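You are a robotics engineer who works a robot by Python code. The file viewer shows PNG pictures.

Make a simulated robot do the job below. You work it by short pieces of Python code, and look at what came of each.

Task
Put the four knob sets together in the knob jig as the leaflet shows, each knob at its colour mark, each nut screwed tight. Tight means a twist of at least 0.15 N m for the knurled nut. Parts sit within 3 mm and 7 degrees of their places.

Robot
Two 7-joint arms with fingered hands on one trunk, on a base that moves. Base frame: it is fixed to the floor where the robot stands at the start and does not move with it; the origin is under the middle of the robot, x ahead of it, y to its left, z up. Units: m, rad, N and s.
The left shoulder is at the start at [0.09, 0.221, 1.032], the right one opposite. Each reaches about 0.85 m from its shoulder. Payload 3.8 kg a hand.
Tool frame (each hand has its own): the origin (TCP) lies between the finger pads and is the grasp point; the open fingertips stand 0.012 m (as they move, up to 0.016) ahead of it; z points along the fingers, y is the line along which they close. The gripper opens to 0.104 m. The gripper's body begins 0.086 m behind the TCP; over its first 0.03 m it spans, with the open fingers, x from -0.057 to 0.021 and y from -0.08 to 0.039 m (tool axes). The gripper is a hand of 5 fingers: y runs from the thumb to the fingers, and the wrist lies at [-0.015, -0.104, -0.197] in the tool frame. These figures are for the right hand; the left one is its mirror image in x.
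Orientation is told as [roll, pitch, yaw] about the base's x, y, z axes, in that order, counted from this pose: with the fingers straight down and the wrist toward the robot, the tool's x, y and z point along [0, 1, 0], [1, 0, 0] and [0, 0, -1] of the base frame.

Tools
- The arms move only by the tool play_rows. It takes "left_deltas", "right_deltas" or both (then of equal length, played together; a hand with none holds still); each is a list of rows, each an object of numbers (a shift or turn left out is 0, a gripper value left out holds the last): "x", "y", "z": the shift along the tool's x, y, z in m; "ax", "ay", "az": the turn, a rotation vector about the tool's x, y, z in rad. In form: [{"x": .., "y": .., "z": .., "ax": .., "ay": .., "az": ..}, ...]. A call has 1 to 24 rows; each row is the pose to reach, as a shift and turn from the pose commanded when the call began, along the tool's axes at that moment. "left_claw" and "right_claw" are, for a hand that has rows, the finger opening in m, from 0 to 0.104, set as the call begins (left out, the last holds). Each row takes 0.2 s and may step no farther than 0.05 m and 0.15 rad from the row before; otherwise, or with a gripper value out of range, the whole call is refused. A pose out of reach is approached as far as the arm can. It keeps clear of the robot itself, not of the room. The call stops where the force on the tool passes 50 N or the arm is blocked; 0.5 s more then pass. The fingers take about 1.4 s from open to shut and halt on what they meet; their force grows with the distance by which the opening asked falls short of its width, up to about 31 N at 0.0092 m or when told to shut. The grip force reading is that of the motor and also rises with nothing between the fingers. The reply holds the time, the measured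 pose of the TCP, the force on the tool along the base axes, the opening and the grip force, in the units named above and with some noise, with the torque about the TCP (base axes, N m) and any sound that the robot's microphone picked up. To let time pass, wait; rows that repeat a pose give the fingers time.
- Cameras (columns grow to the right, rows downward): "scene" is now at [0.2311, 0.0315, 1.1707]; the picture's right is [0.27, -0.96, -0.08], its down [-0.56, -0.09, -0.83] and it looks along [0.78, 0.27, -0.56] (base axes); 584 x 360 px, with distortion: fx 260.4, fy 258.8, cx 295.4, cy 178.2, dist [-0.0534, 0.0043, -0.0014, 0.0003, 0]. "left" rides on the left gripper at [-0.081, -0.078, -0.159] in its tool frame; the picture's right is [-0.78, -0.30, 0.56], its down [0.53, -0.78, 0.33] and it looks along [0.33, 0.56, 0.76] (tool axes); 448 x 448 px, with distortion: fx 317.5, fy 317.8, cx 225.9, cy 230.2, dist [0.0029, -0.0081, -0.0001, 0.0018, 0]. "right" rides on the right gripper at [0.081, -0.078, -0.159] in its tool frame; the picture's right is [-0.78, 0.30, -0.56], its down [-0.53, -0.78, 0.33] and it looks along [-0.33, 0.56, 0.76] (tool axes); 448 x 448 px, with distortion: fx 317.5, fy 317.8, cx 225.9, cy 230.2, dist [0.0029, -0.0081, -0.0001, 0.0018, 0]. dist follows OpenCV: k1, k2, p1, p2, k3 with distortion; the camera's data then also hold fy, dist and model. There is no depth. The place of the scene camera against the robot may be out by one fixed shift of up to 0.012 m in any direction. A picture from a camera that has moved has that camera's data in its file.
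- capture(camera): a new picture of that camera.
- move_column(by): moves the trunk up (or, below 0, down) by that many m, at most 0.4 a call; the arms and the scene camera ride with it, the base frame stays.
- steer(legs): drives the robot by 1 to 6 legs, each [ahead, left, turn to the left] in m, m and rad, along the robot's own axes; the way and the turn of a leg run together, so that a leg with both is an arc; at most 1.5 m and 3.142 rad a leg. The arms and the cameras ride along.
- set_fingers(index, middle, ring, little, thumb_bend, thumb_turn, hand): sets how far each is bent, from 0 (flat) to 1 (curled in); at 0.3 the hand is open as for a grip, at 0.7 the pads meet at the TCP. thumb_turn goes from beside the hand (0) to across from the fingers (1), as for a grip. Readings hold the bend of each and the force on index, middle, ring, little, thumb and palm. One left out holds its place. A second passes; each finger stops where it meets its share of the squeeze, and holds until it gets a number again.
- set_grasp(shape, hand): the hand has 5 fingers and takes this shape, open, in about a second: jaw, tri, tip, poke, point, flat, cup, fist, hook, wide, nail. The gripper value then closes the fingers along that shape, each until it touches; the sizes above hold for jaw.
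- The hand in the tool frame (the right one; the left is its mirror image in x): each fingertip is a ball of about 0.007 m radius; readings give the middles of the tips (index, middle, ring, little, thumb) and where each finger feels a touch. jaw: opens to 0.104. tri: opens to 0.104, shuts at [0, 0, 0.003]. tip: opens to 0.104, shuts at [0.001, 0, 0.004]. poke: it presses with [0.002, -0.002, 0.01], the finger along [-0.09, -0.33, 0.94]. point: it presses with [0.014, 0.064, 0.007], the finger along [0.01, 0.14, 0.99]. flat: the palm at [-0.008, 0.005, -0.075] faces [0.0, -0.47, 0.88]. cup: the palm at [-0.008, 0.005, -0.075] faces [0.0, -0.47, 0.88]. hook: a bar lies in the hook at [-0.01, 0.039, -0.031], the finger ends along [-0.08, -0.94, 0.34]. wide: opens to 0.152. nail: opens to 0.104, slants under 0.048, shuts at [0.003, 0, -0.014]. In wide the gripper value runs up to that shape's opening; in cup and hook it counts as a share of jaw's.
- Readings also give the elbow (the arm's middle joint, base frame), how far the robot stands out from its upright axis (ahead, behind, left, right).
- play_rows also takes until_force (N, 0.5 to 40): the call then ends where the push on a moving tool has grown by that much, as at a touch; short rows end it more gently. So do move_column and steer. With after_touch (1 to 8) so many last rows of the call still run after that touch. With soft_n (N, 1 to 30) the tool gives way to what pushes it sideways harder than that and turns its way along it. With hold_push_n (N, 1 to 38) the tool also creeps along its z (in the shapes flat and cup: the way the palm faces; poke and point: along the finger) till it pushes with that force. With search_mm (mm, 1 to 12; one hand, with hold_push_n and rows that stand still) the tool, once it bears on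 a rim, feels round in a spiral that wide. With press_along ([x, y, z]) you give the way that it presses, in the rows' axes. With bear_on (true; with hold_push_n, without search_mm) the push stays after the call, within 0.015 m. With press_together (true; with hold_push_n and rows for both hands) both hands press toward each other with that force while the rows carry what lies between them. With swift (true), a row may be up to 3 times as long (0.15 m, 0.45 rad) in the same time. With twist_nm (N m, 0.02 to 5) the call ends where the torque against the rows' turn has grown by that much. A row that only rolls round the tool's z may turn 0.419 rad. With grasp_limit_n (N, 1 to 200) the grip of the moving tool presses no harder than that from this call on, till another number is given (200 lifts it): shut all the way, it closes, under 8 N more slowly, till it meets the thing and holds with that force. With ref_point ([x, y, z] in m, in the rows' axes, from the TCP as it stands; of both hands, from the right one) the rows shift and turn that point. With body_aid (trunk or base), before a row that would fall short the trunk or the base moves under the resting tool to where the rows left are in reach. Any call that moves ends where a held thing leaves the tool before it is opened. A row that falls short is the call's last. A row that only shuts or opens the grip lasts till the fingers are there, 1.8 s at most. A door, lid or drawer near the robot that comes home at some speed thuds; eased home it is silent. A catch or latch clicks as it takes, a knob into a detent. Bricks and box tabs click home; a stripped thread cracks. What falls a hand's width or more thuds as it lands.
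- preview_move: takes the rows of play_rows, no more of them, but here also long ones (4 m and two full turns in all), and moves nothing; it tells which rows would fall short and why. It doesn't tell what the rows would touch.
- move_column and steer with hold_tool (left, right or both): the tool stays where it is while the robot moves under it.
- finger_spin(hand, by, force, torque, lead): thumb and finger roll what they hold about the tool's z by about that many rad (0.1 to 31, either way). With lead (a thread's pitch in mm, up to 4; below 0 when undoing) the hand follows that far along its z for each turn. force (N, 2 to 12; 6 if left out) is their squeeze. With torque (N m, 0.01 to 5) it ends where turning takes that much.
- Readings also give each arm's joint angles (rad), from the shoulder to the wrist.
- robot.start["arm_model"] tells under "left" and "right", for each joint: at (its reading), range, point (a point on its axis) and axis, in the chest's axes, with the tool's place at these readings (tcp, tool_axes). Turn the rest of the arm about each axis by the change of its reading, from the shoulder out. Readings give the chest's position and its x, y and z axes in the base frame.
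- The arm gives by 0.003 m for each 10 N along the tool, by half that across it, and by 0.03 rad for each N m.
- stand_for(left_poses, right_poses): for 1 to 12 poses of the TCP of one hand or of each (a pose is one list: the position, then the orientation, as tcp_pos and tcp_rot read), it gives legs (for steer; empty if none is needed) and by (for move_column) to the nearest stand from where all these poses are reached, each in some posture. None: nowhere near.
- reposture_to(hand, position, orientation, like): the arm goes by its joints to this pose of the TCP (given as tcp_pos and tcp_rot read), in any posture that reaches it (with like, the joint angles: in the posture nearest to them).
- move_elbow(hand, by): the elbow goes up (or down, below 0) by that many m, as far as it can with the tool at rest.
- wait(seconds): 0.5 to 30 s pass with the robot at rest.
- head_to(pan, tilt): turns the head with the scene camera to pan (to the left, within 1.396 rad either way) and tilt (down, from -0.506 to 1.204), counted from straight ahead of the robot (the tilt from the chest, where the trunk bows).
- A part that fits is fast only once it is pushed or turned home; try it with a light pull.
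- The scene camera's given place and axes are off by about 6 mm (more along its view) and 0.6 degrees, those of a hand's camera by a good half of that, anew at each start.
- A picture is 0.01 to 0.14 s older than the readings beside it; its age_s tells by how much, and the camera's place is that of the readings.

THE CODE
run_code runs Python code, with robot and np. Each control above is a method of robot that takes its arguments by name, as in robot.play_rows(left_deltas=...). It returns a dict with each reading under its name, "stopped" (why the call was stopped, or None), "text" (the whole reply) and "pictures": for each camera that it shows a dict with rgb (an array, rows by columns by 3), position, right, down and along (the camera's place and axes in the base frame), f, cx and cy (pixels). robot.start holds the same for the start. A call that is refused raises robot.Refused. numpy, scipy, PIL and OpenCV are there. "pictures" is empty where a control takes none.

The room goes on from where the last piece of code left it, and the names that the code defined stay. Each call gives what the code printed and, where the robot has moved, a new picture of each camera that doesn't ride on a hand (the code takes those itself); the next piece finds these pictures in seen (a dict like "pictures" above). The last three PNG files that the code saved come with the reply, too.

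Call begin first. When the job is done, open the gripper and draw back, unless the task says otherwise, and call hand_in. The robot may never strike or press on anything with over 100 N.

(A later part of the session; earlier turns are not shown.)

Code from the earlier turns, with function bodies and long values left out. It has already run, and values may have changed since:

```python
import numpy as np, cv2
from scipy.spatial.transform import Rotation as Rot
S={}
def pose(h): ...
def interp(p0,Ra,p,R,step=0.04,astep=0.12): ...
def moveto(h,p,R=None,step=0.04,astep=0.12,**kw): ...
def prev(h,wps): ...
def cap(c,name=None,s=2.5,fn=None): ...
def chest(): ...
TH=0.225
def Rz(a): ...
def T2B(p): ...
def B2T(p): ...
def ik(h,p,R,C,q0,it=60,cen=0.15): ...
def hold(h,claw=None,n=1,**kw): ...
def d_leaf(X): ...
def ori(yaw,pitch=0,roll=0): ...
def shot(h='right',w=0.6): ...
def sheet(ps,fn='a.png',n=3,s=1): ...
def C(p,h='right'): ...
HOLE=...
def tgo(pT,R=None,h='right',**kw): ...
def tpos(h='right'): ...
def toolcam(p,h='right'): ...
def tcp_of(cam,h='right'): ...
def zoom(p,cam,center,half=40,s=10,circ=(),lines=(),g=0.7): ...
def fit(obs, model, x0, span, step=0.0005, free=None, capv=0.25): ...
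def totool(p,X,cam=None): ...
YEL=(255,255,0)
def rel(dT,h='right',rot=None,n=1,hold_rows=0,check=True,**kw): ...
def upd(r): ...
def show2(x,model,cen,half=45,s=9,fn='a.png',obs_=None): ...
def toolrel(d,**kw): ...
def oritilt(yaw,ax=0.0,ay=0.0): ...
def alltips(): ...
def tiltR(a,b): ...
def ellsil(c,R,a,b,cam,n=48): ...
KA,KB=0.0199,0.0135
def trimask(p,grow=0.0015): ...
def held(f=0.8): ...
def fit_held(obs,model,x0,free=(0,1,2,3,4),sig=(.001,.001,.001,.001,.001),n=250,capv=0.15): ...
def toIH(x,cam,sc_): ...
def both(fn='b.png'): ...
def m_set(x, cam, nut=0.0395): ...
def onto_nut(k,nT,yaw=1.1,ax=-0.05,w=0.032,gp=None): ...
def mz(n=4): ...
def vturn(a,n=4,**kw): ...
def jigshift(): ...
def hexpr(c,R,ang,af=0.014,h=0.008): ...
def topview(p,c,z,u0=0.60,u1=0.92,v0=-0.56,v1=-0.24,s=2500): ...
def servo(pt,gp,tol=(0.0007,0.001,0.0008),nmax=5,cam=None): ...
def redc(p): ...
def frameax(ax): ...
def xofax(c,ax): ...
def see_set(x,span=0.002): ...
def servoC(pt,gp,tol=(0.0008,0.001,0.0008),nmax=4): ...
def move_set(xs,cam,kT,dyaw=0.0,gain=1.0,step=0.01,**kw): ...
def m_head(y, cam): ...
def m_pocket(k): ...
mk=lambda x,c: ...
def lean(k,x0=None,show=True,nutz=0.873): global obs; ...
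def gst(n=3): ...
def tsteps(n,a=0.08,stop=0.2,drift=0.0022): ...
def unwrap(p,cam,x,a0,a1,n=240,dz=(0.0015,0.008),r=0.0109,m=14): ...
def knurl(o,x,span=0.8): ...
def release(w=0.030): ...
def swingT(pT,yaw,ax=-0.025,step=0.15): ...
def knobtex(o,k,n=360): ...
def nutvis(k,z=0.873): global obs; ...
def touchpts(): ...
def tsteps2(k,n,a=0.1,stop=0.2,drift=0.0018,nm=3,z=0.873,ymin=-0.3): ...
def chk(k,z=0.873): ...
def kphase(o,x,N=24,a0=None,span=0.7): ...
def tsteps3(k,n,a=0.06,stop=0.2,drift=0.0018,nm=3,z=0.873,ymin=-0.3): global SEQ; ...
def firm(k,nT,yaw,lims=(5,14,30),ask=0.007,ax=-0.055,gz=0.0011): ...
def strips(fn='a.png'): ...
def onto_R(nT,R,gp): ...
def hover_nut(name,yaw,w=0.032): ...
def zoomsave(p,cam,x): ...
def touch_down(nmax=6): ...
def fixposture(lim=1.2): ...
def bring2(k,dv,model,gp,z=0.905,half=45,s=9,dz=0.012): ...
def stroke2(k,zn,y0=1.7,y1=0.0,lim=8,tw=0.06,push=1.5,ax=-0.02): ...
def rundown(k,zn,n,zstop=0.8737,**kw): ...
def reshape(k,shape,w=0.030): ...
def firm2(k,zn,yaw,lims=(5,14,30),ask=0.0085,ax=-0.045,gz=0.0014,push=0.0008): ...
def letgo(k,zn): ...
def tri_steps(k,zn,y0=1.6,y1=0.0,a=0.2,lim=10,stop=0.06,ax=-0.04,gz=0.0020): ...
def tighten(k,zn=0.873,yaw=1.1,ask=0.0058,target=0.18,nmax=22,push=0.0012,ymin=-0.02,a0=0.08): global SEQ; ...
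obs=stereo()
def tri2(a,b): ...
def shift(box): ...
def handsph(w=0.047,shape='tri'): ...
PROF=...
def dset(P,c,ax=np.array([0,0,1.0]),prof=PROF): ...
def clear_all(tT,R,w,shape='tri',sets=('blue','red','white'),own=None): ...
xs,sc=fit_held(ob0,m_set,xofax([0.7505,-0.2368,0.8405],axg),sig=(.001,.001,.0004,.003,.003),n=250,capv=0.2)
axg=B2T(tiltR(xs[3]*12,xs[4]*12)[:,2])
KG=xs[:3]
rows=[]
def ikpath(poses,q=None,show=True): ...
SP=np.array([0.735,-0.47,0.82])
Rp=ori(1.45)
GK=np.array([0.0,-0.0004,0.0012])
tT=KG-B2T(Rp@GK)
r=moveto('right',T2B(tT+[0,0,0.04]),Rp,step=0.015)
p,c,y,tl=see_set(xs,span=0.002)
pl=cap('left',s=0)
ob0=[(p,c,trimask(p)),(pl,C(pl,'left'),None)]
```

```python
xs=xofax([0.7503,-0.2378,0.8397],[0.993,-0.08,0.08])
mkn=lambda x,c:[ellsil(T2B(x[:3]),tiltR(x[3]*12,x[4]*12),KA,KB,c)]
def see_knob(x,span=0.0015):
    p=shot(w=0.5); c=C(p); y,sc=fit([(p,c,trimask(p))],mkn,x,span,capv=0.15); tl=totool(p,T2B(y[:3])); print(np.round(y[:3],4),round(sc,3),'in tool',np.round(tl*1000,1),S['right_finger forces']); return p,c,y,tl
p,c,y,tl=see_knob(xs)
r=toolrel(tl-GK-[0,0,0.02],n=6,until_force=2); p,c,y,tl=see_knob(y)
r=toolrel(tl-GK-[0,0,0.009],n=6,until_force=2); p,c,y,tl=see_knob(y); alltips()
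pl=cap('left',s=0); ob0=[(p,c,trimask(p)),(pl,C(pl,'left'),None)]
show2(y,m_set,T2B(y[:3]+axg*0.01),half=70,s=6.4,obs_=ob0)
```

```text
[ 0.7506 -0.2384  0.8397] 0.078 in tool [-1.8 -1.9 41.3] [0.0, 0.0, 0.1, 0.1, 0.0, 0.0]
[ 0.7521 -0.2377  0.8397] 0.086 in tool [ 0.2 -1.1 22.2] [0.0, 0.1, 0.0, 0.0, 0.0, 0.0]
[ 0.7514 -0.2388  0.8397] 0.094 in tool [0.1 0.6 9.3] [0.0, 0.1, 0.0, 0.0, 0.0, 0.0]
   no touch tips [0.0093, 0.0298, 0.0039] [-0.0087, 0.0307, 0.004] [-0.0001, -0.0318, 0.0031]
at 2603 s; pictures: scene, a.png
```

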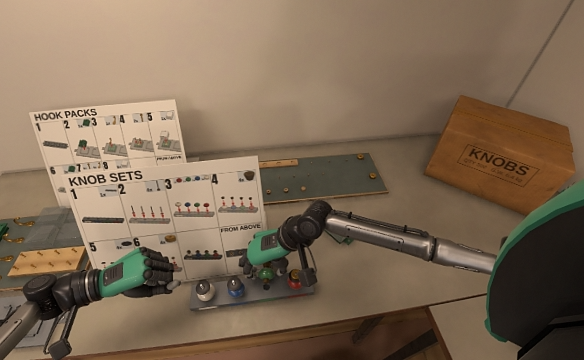

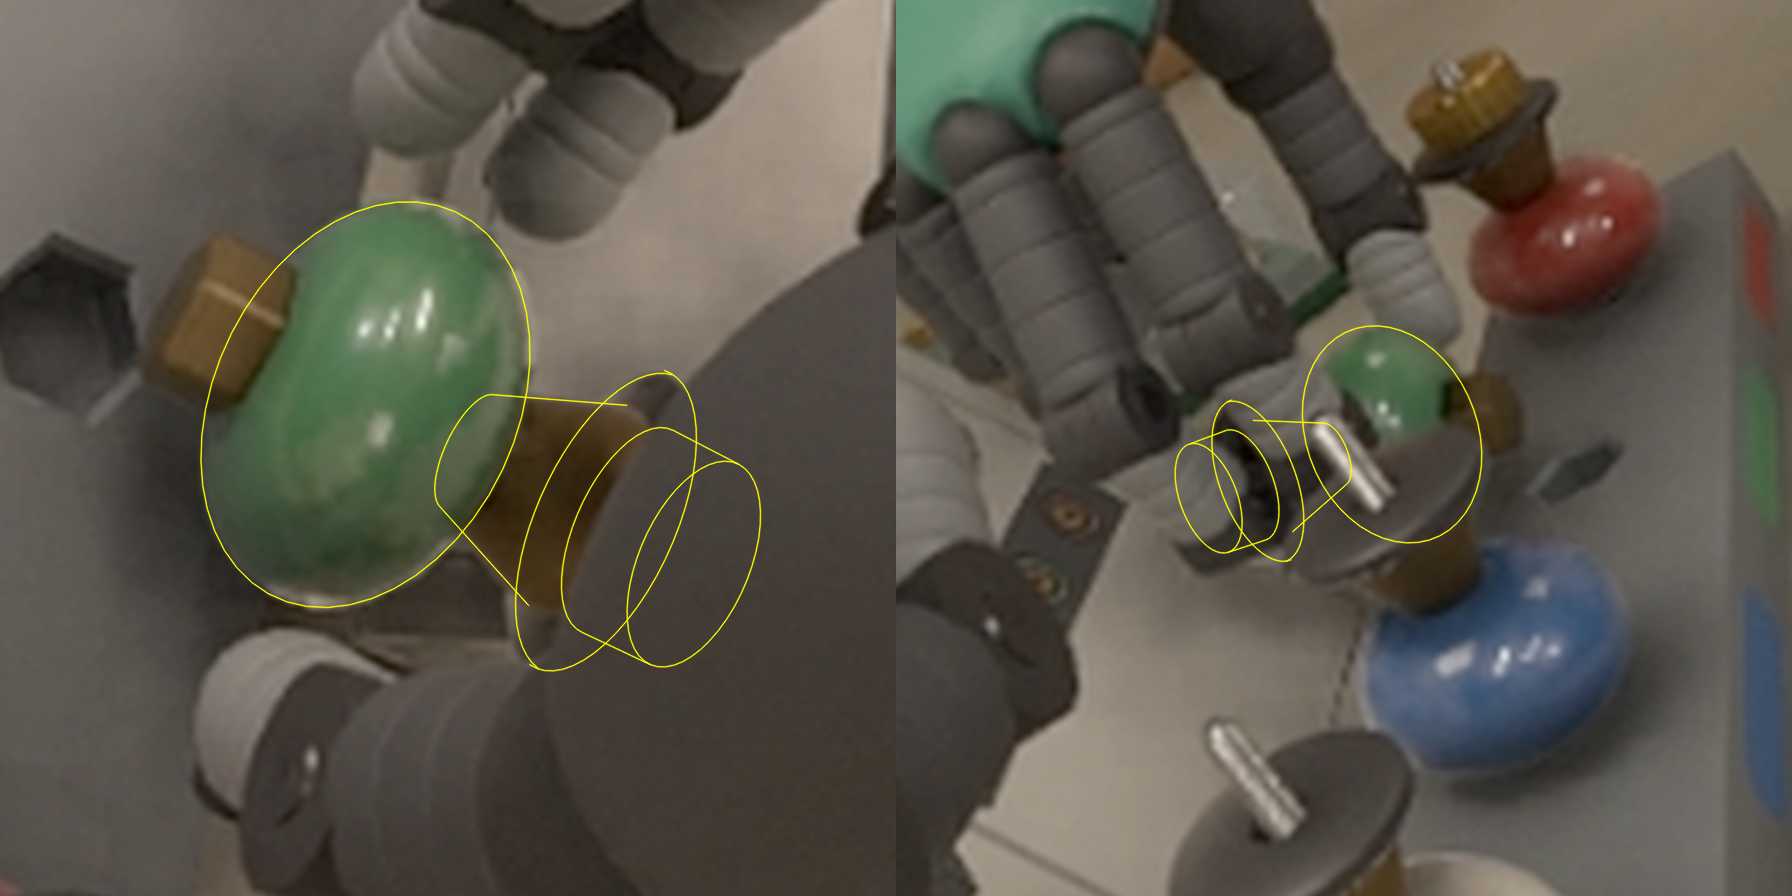

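```python
GK=np.array([0.0,0.0004,0.0015])
r=toolrel(tl-GK,n=5,until_force=2); p,c,y,tl=see_knob(y); alltips()
if np.abs(tl-GK).max()>0.001: r=toolrel((tl-GK)*0.7,n=2,until_force=2); p,c,y,tl=see_knob(y)
hold('right',0.022,n=3,grasp_limit_n=5); alltips(); print(S['right_finger forces'],S['right_width'])
hold('right',None,n=1,grasp_limit_n=9); alltips(); print(S['right_finger forces'],S['right_width'],mz(2))
held(); r=rel([-0.002,0,0.005],n=4); alltips(); print(S['right_finger forces'],S['right_width'],mz(2))
y[2]+=0.005; y[0]-=0.002; p,c,y,tl=see_knob(y,span=0.003)
pl=cap('left',s=0); ob0=[(p,c,trimask(p)),(pl,C(pl,'left'),None)]
show2(y,m_set,T2B(y[:3]+axg*0.01),half=70,s=6.4,obs_=ob0)
```

```text
[ 0.7507 -0.2374  0.8397] 0.084 in tool [-0.5  1.3  3.2] [0.0, 0.0, 0.1, 0.0, 0.0, 0.0]
   no touch tips [0.0093, 0.0298, 0.0039] [-0.0087, 0.0307, 0.004] [-0.0001, -0.0318, 0.0031]
[ 0.7507 -0.2387  0.8397] 0.079 in tool [ 0.1 -0.1  0.6] [0.0, 0.0, 0.0, 0.0, 0.1, 0.0]
   right_touch: [[0.0056, 0.0169, 0.0017], [-0.0052, 0.0171, 0.0024], -, -, [0.0008, -0.0195, 0.0011]] tips [0.0083, 0.0212, 0.0036] [-0.0089, 0.0216, 0.0035] [0.0003, -0.0247, 0.0023]
[2.2, 1.1, 0.0, 0.1, 3.4, 0.1] 0.0309
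   right_touch: [[0.0065, 0.0171, 0.0028], [-0.0051, 0.0173, 0.0021], -, -, [0.0003, -0.0188, 0.0007]] tips [0.0094, 0.0214, 0.0046] [-0.0089, 0.0216, 0.0035] [-0.0001, -0.0246, 0.0032]
[3.4, 2.1, 0.0, 0.1, 5.5, 0.0] 0.0283 (array([-0.015,  0.03 ,  0.   ]), array([-0.6, -0.2, -0.1]))
   right_touch: [[0.007, 0.0173, 0.0037], [-0.006, 0.0172, 0.0026], -, -, [0.0012, -0.0194, 0.0014]] tips [0.0088, 0.0196, 0.0038] [-0.0089, 0.0216, 0.0035] [-0.0001, -0.0246, 0.0032]
[4.6, 3.6, 0.1, 0.1, 8.1, 0.0] 0.0282 (array([-0.035,  0.02 ,  0.005]), array([ 0.2,  0.3, -1.4]))
[ 0.7485 -0.2373  0.8447] 0.037 in tool [-0.  -1.3 -0.5] [4.6, 3.5, 0.1, 0.0, 8.1, 0.0]
at 2611 s; pictures: scene, a.png
```

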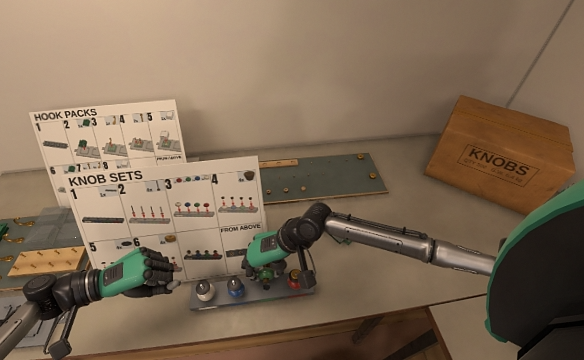

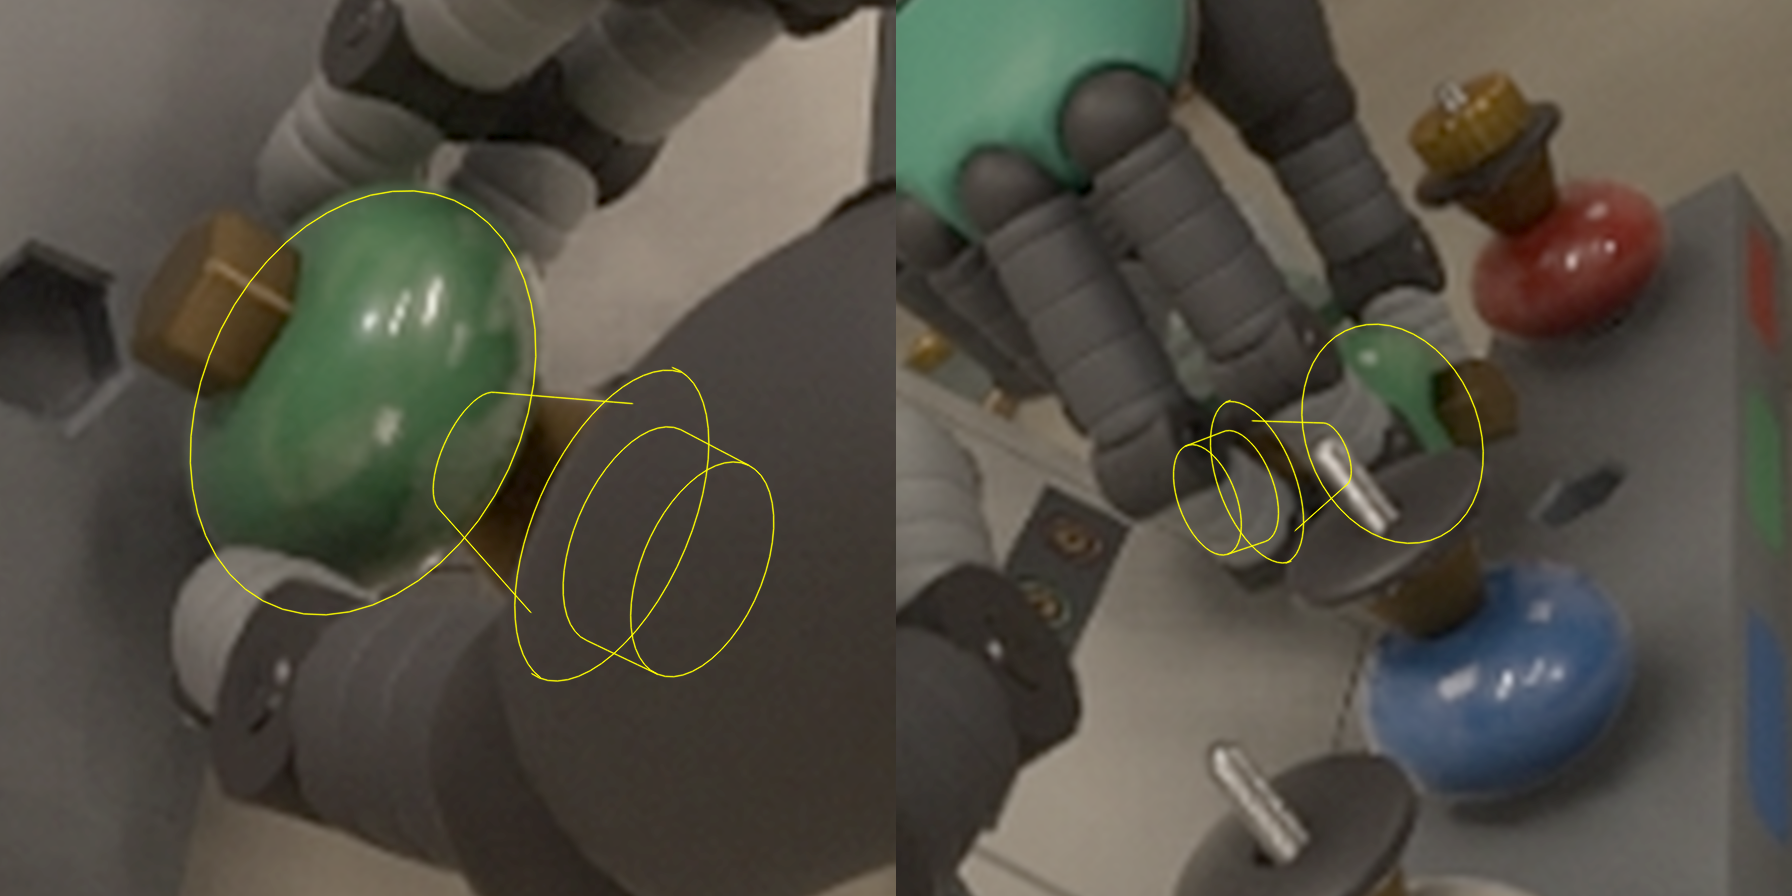

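```python
pA=shot(w=1.0); r=rel([-0.004,0,0.02],n=6); held(); alltips(); r=rel([-0.004,0,0.055],n=6); held(); alltips(); pB=shot(w=1.0)
tgo([0.735,-0.27,0.925],ori(0.9),step=0.015); held(); alltips()
pC=shot(w=0.5); pl=cap('left',s=0); ob0=[(pC,C(pC),trimask(pC)),(pl,C(pl,'left'),None)]
t,R=tcp_of(ob0[0][1]); res_=[]
for a in (0.1,0.3):
    axt=np.array([-np.cos(a),0,np.sin(a)]); res_.append(fit_held(ob0,m_set,xofax(B2T(t+R@np.array([0,0,-0.001])),B2T(R@axt)),sig=(.001,.001,.0015,.006,.006),n=250,capv=0.2))
xh,sc=max(res_,key=lambda r:r[1]); IHg=toIH(xh,ob0[0][1],12); print(xh,sc,IHg)
show2(xh,m_set,T2B(xh[:3]),half=70,s=6.4,obs_=ob0)
sheet([zoom(p,toolcam(p),np.array([0,0,0.0]),half=60,s=5) for p in (pA,pB,pC)],'b.png',n=3)
```

```text
right_touch: [[0.007, 0.0169, 0.0029], [-0.0057, 0.0171, 0.0036], -, -, [0.0019, -0.0194, 0.0018]] tips [0.0088, 0.0196, 0.0038] [-0.0089, 0.0216, 0.0035] [-0.0001, -0.0246, 0.0032]
   right_touch: [[0.0061, 0.0171, 0.0031], [-0.0061, 0.0165, 0.0029], -, -, [0.0001, -0.0184, 0.0011]] tips [0.0088, 0.0196, 0.0038] [-0.0089, 0.0216, 0.0035] [-0.0001, -0.0246, 0.0032]
   right_touch: [[0.0064, 0.0174, 0.0037], [-0.0056, 0.0168, 0.0031], -, -, [0.0004, -0.0193, 0.001]] tips [0.0088, 0.0196, 0.0038] [-0.0089, 0.0216, 0.0035] [-0.0001, -0.0246, 0.0032]
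[ 0.7362 -0.2718  0.9246  0.0823  0.1114] 0.058192670790088254 (array([-0.0007,  0.0011,  0.0006]), array([-0.9946,  0.0375,  0.0964]))
at 2619 s; pictures: scene, a.png, b.png
```

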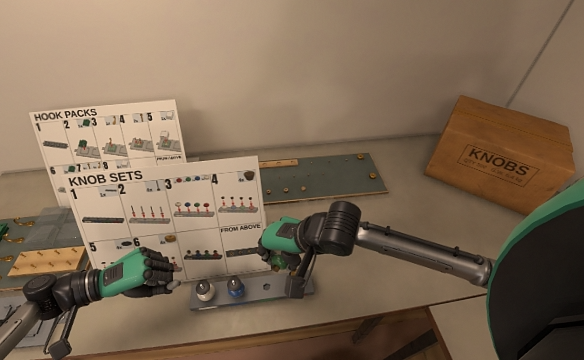

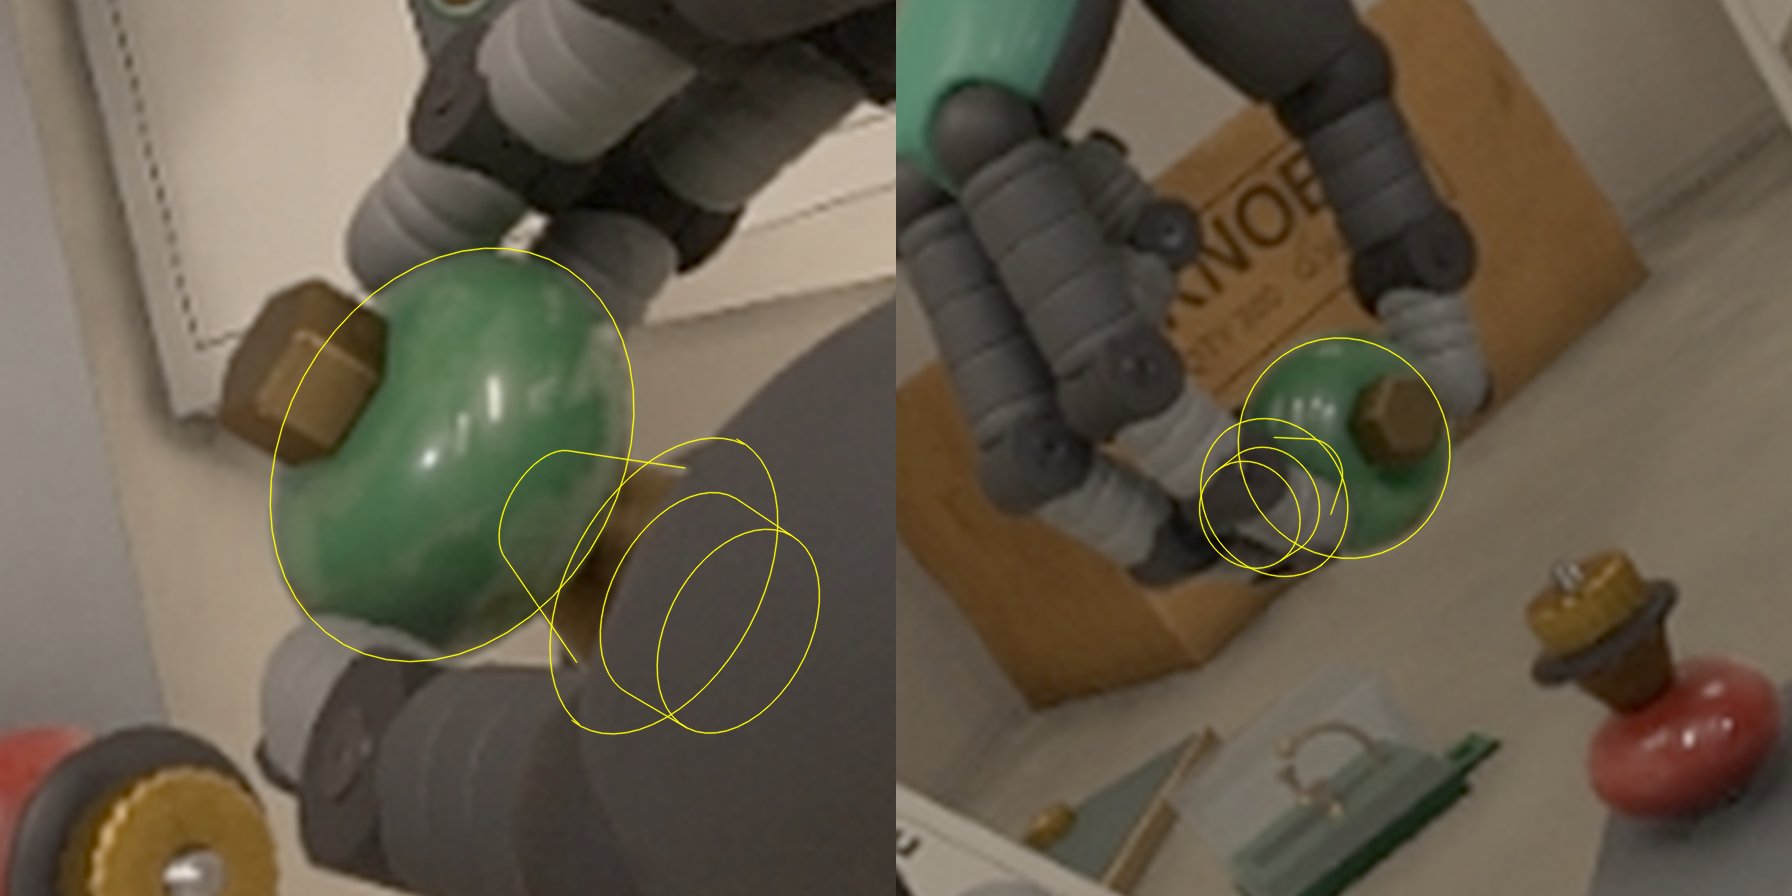

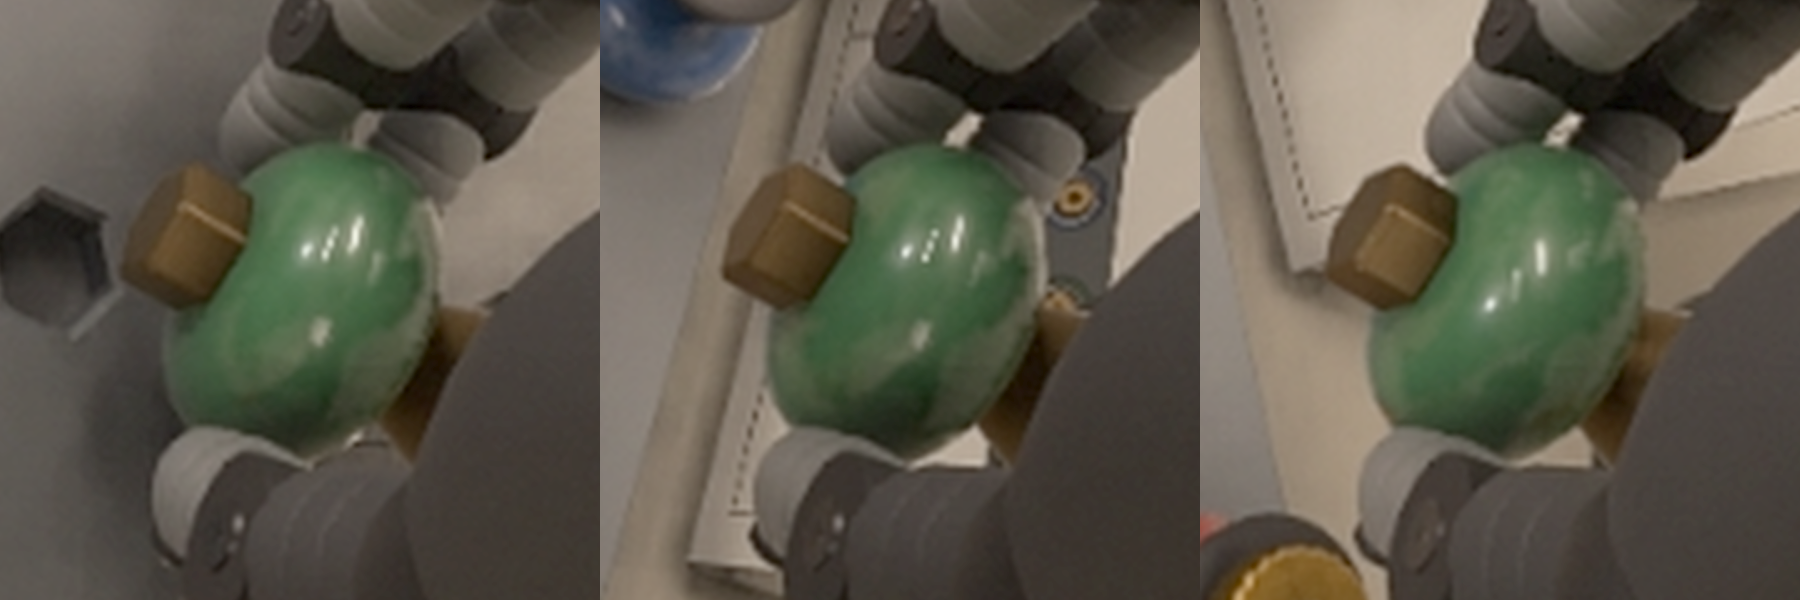

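```python
SP=np.array([0.755,-0.47,0.819])
tgo([0.74,-0.33,0.915],ori(0.3),step=0.02); held(); print(S['right_joint angles'])
tgo([0.745,-0.40,0.90],ori(-0.3),step=0.02); held(); print(S['right_joint angles'])
print(prev('right',[(T2B([0.755,-0.47,0.87]),ori(-0.7)),(T2B([0.755,-0.47,0.85]),ori(-1.1)),(T2B(SP),ori(-1.1))]))
tgo([0.755,-0.47,0.87],ori(-0.7),step=0.02); held(); print(S['right_joint angles']); alltips(); both('b.png')
```

```text
[-0.396, 0.635, -0.335, 2.285, 0.002, -1.131, 0.705]
[-0.503, 0.396, -0.202, 2.253, -0.314, -1.319, 1.058]
every row is in reach
right fingertips at the last pose, as now bent (base frame): [[0.861, -0.298, 0.815], [0.848, -0.31, 0.815], [0.819, -0.301, 0.885], [0.809, -0.308, 0.889], [0.826, -0.271, 0.816]]
[-0.506, 0.293, -0.066, 2.128, -0.393, -1.365, 1.265]
   right_touch: [[0.0061, 0.0169, 0.0032], [-0.0062, 0.0167, 0.0021], -, -, [-0.0009, -0.0188, -0.0004]] tips [0.008, 0.02, 0.0046] [-0.0089, 0.0216, 0.0035] [0.0011, -0.0241, 0.0033]
at 2623 s; pictures: scene, b.png
```

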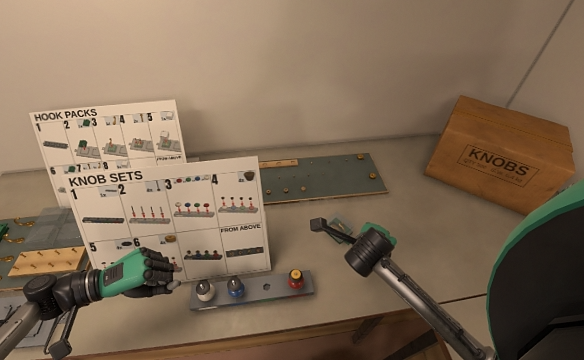

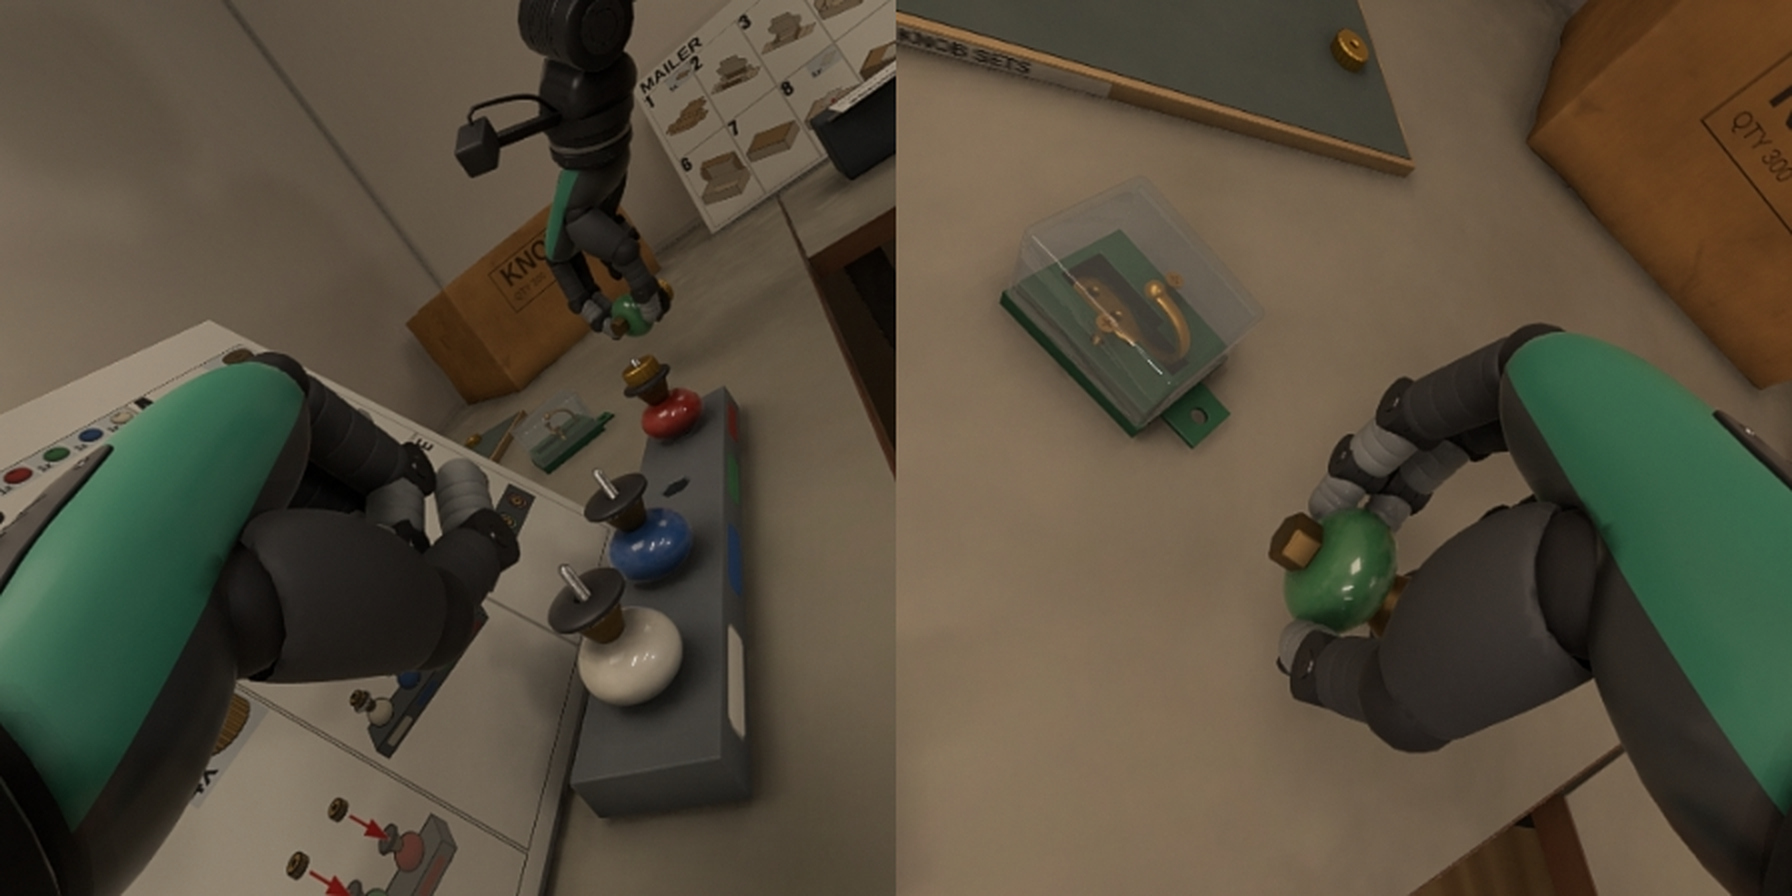

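```python
tgo([0.745,-0.47,0.835],ori(-1.1),step=0.015); held()
r=rel([0,0,0.8215-tpos()[2]],n=6,until_force=2); print(r['stopped'],tpos(),mz(2))
for i in range(8):
    F=mz(2)[1][2]; print(round(tpos()[2],4),F)
    if F>-0.2: break
    rel([0,0,-0.0007],n=2)
hold('right',None,n=2,grasp_limit_n=2); print(mz(2)); alltips()
hold('right',0.038,n=2,grasp_limit_n=200); upd(robot.wait(seconds=1.5)); alltips(); print(S['right_finger forces'])
pA=shot(w=0.5); hold('right',0.048,n=2); pB=shot(w=1.5); alltips(); pC=shot(w=2)
sheet([zoom(p,toolcam(p),np.array([0,0,0.0]),half=70,s=4.3) for p in (pA,pB,pC)],'b.png',n=3)
```

```text
None [ 0.7474 -0.4698  0.8212] (array([ 0.02, -0.02,  0.  ]), array([-0. ,  0.2, -1. ]))
0.8208 -1.7
0.8208 -1.3
0.8198 -1.3
0.82 -1.4
0.8183 -1.2
0.818 -1.1
0.8177 0.0
(array([-0.025, -0.035,  0.02 ]), array([ 0. , -0.1,  0.2]))
   right_touch: [[0.0052, 0.0165, 0.0033], [-0.005, 0.0164, 0.0018], -, -, [-0.0004, -0.0192, -0.0003]] tips [0.0093, 0.0196, 0.0047] [-0.0093, 0.0208, 0.0036] [0.0, -0.0246, 0.0029]
   no touch tips [0.0097, 0.0258, 0.0045] [-0.0092, 0.0259, 0.0042] [-0.0003, -0.0272, 0.0027]
[0.1, 0.0, 0.0, 0.0, 0.1, 0.0]
   no touch tips [0.0086, 0.0311, 0.0038] [-0.0088, 0.0307, 0.0034] [0.0005, -0.0322, 0.0027]
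at 2647 s; pictures: scene, b.png
```

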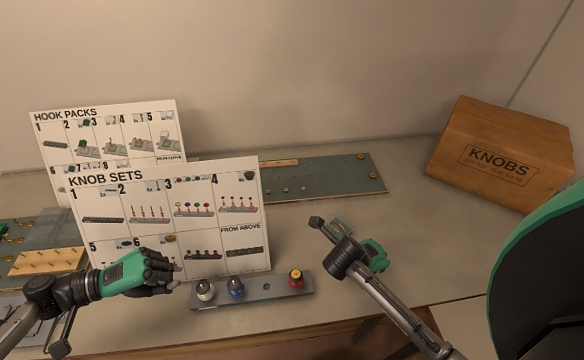

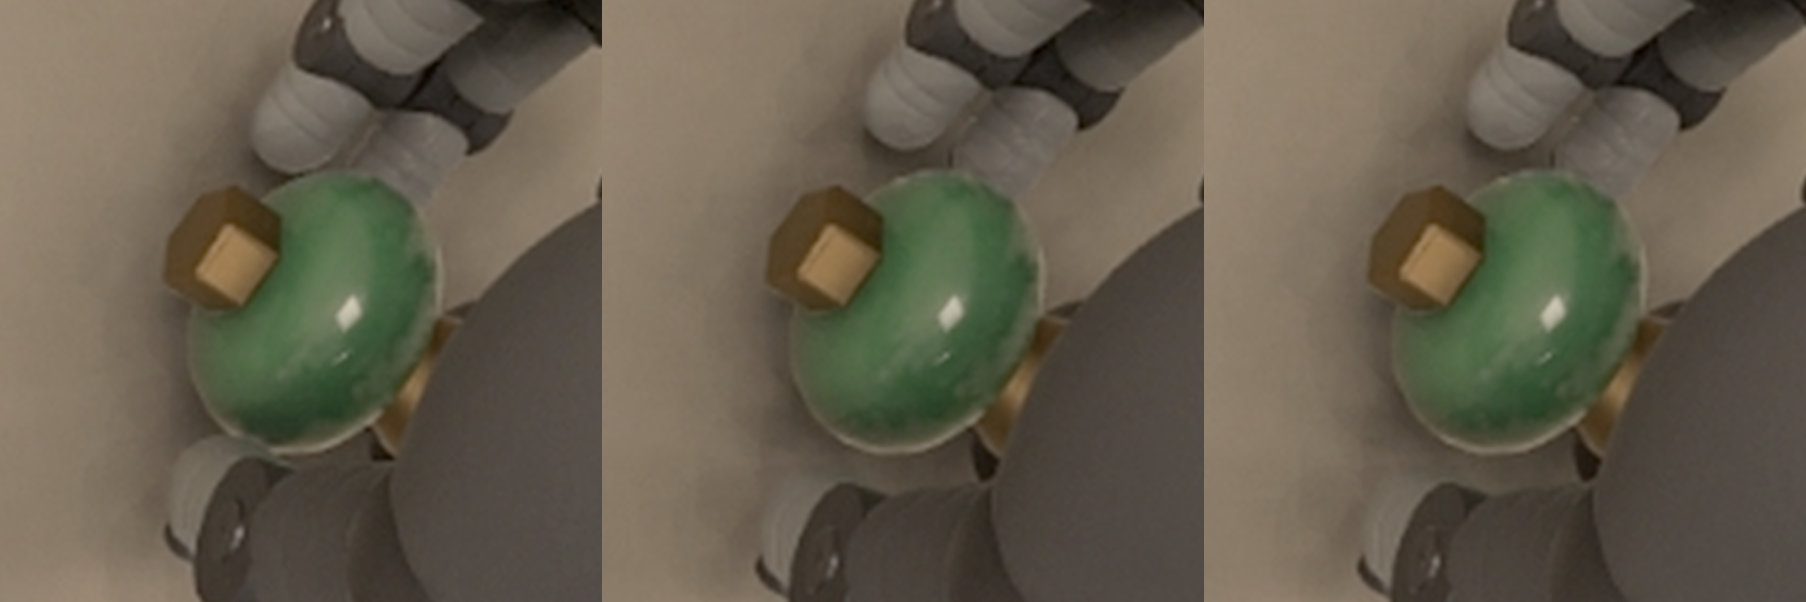

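```python
rel([0,0,0.06],n=8); alltips()
tgo([0.745,-0.46,0.90],ori(0.0),step=0.02); tgo([0.745,-0.46,0.90],ori(0.9),step=0.02); print(S['right_joint angles'])
p=shot(w=0.5); c=C(p); xl=xofax([0.747,-0.47,0.8188],[-0.88,-0.45,-0.14])
xl,sc=fit_held([(p,c,trimask(p))],m_set,xl,free=(0,1,3,4),sig=(.0015,.0015,.005,.005),n=400,capv=0.2); axl=B2T(tiltR(xl[3]*12,xl[4]*12)[:,2]); print(xl,sc,axl)
sheet([zoom(p,c,T2B(xl[:3]+axl*0.01),half=70,s=7,lines=[(L,YEL) for L in m_set(xl,c)])],'a.png',n=1)
kc=np.r_[HOLE['green'][:2],0.834]
for phi in (0.3,0.45,0.6,0.75,0.87):
    rows=[]
    for yaw in np.arange(-1.1,2.3,0.1):
        for ax in (-0.2,0,0.2):
            R=ori(yaw)@Rot.from_rotvec([0,phi,0]).as_matrix(); R=Rot.from_rotvec(np.cross([0,0,1.0],R[:,1])*0).as_matrix()@R@Rot.from_rotvec([ax*0,0,0]).as_matrix()
            if ax: continue
            cl=clear_all(kc-B2T(R@np.array([0,0.001,0.003])),R,0.045); cl.pop('jig'); rows.append((min(cl.values()),round(yaw,1),cl))
    print(phi,sorted(rows,key=lambda r:-r[0])[:2])
```

```text
no touch tips [0.0086, 0.0311, 0.0038] [-0.0088, 0.0307, 0.0034] [0.0005, -0.0322, 0.0027]
[-1.182, 1.429, 0.342, 2.114, 0.906, -0.265, 0.115]
[ 0.7459 -0.4709  0.8188  0.0613 -0.1209] 0.09326303167572969 [-0.8905 -0.4515 -0.0552]
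0.3 [(13.5, np.float64(0.8), {'blue': 18.4, 'red': 14.0, 'white': 85.9, 'leaf': 13.5, 'table': 22.0}), (11.8, np.float64(0.7), {'blue': 20.6, 'red': 16.9, 'white': 88.5, 'leaf': 11.8, 'table': 22.0})]
0.45 [(9.5, np.float64(0.7), {'blue': 21.1, 'red': 10.5, 'white': 89.2, 'leaf': 9.5, 'table': 20.5}), (8.5, np.float64(0.6), {'blue': 23.6, 'red': 10.0, 'white': 91.3, 'leaf': 8.5, 'table': 20.5})]
0.6 [(4.5, np.float64(0.6), {'blue': 24.2, 'red': 6.0, 'white': 91.8, 'leaf': 4.5, 'table': 19.4}), (2.9, np.float64(0.5), {'blue': 26.9, 'red': 2.9, 'white': 94.1, 'leaf': 4.3, 'table': 19.4})]
0.75 [(-0.1, np.float64(0.5), {'blue': 27.7, 'red': -0.1, 'white': 94.7, 'leaf': 0.6, 'table': 18.5}), (-3.1, np.float64(0.4), {'blue': 30.5, 'red': -3.1, 'white': 97.4, 'leaf': 1.2, 'table': 18.5})]
0.87 [(-5.5, np.float64(0.3), {'blue': 34.2, 'red': -5.5, 'white': 100.6, 'leaf': -0.3, 'table': 18.0}), (-5.7, np.float64(0.4), {'blue': 31.2, 'red': -5.7, 'white': 97.7, 'leaf': -1.6, 'table': 18.0})]
at 2654 s; pictures: scene, a.png
```

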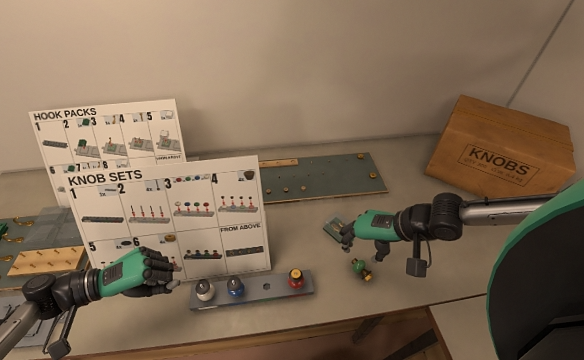

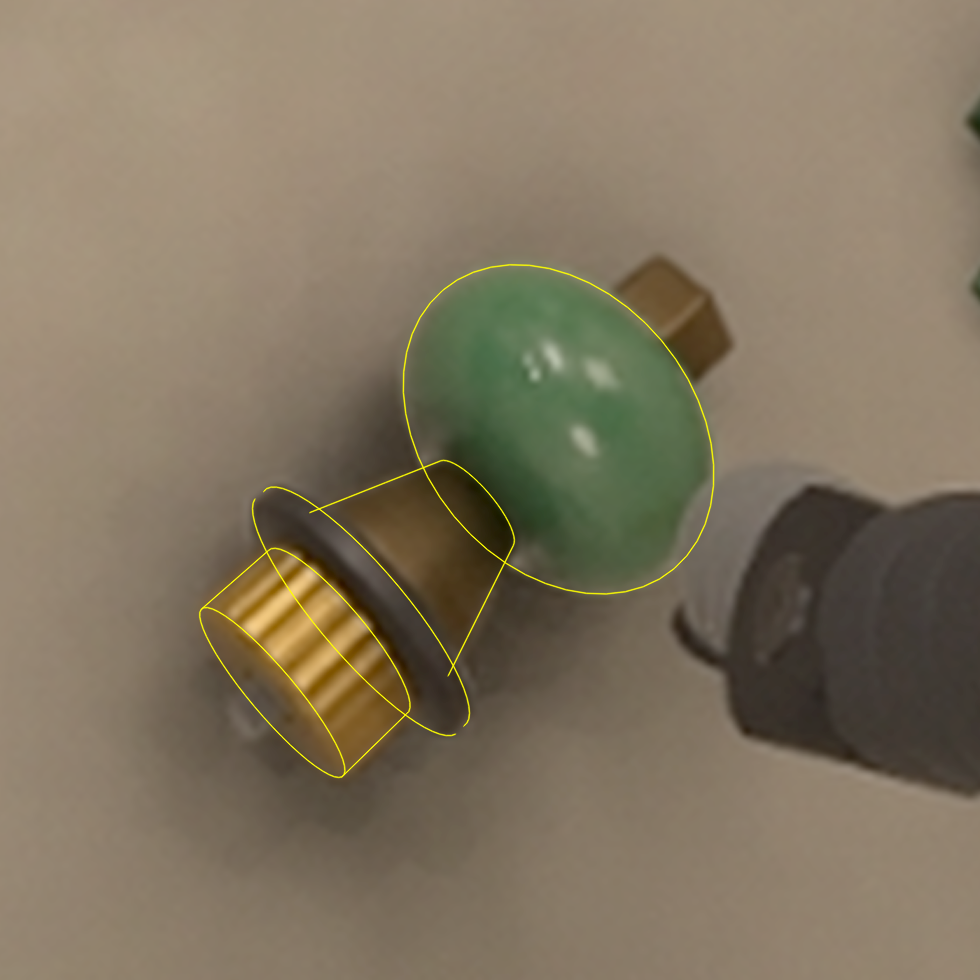

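```python
r=upd(robot.move_elbow(hand='right',by=-0.2)); print(S['right_joint angles'],B2T(np.array(S['right_elbow'])),tpos())
ya=np.arctan2(axl[1],axl[0]); YR=ya-np.pi/2+2*np.pi; PHI=0.85
axl=np.array([np.cos(ya)*np.cos(0.12),np.sin(ya)*np.cos(0.12),-np.sin(0.12)]); KL=xl[:3].copy()
RG=oritilt(YR,0,-(np.pi/2+0.12-PHI)); GK2=np.array([0.0,0.0008,0.003]); print(YR,(Rz(-TH)@RG).T@axl)
tG=KL-B2T(RG@GK2); print(tG,clear_all(tG,RG,0.049,sets=('red',),own=(KL,axl)))
for d in (0.01,0.02,0.03,0.04): print(d,clear_all(tG+[0,0,d],RG,0.049,sets=(),own=(KL,axl)))
print(prev('right',[(T2B([0.745,-0.47,0.89]),ori(1.5)),(T2B(tG+[0,0,0.06]),RG),(T2B(tG),RG)]))
ikpath([('over',[0.745,-0.47,0.89],ori(1.5)),('hover',tG+[0,0,0.06],RG),('grip',tG,RG)])
```

```text
[-0.59, 0.351, 0.37, 2.105, 0.941, -1.134, -0.808] [ 0.3677 -0.5983  1.1084] [ 0.744  -0.4599  0.8984]
2.040054568496064 [ 0.7513 -0.     -0.66  ]
[ 0.7442 -0.4726  0.8208] {'red': 99.5, 'leaf': 179.0, 'jig': 80.2, 'table': 5.1, 'own': 16.6}
0.01 {'leaf': 180.4, 'jig': 82.0, 'table': 15.1, 'own': 18.0}
0.02 {'leaf': 182.0, 'jig': 84.9, 'table': 25.1, 'own': 21.0}
0.03 {'leaf': 183.7, 'jig': 88.7, 'table': 35.1, 'own': 25.2}
0.04 {'leaf': 185.5, 'jig': 93.4, 'table': 45.1, 'own': 30.9}
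every row is in reach
right fingertips at the last pose, as now bent (base frame): [[0.809, -0.273, 0.812], [0.819, -0.266, 0.825], [0.817, -0.316, 0.877], [0.82, -0.316, 0.89], [0.853, -0.319, 0.819]]
over e 0.0000 margin 0.63 [-0.5   0.74  0.22  1.88  1.38 -1.21 -1.3 ] elbow [ 0.44 -0.67  1.15] {'red': 106.6, 'leaf': 171.0, 'jig': 103.9, 'table': 78.5}
hover e 0.0000 margin 0.31 [-0.61  0.29  0.49  1.82  1.55 -1.27 -2.69] elbow [ 0.35 -0.59  1.11] {'red': 107.9, 'leaf': 189.9, 'jig': 105.1, 'table': 65.1}
grip e 0.0000 margin 0.15 [-0.53  0.3   0.41  1.6   1.56 -1.22 -2.85] elbow [ 0.37 -0.58  1.1 ] {'red': 100.3, 'leaf': 179.6, 'jig': 80.9, 'table': 5.1}
at 2656 s; pictures: scene
```

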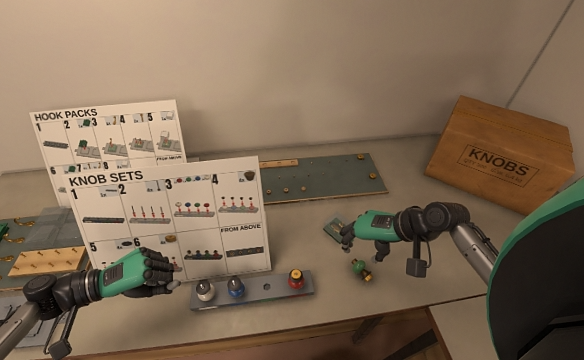

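```python
hold('right',0.049,n=1,grasp_limit_n=200)
tgo([0.745,-0.47,0.89],ori(1.5),step=0.02); print(S['right_joint angles'])
r=moveto('right',T2B(tG+[0,0,0.06]),RG,step=0.02); print(r['stopped'],S['right_joint angles'],B2T(np.array(S['right_elbow'])))
r=moveto('right',T2B(tG+[0,0,0.035]),RG,step=0.01); print(r['stopped'],S['right_joint angles'])
xl=xofax(KL,axl); p,c,y,tl=see_set(xl,span=0.002)
sheet([zoom(p,c,T2B(xl[:3]+axl*0.01),half=75,s=6.5,lines=[(L,YEL) for L in m_set(y,c)])],'a.png',n=1); both('b.png')
```

```text
[-0.457, 0.611, 0.274, 1.883, 1.285, -1.33, -1.321]
None [-0.665, 0.384, 0.436, 1.833, 1.63, -1.176, -2.69] [ 0.3549 -0.6139  1.1238]
None [-0.618, 0.374, 0.401, 1.738, 1.627, -1.168, -2.752]
[ 0.748  -0.4707  0.8188] 0.116 in tool [24.5  0.4 26. ]
at 2662 s; pictures: scene, a.png, b.png
```

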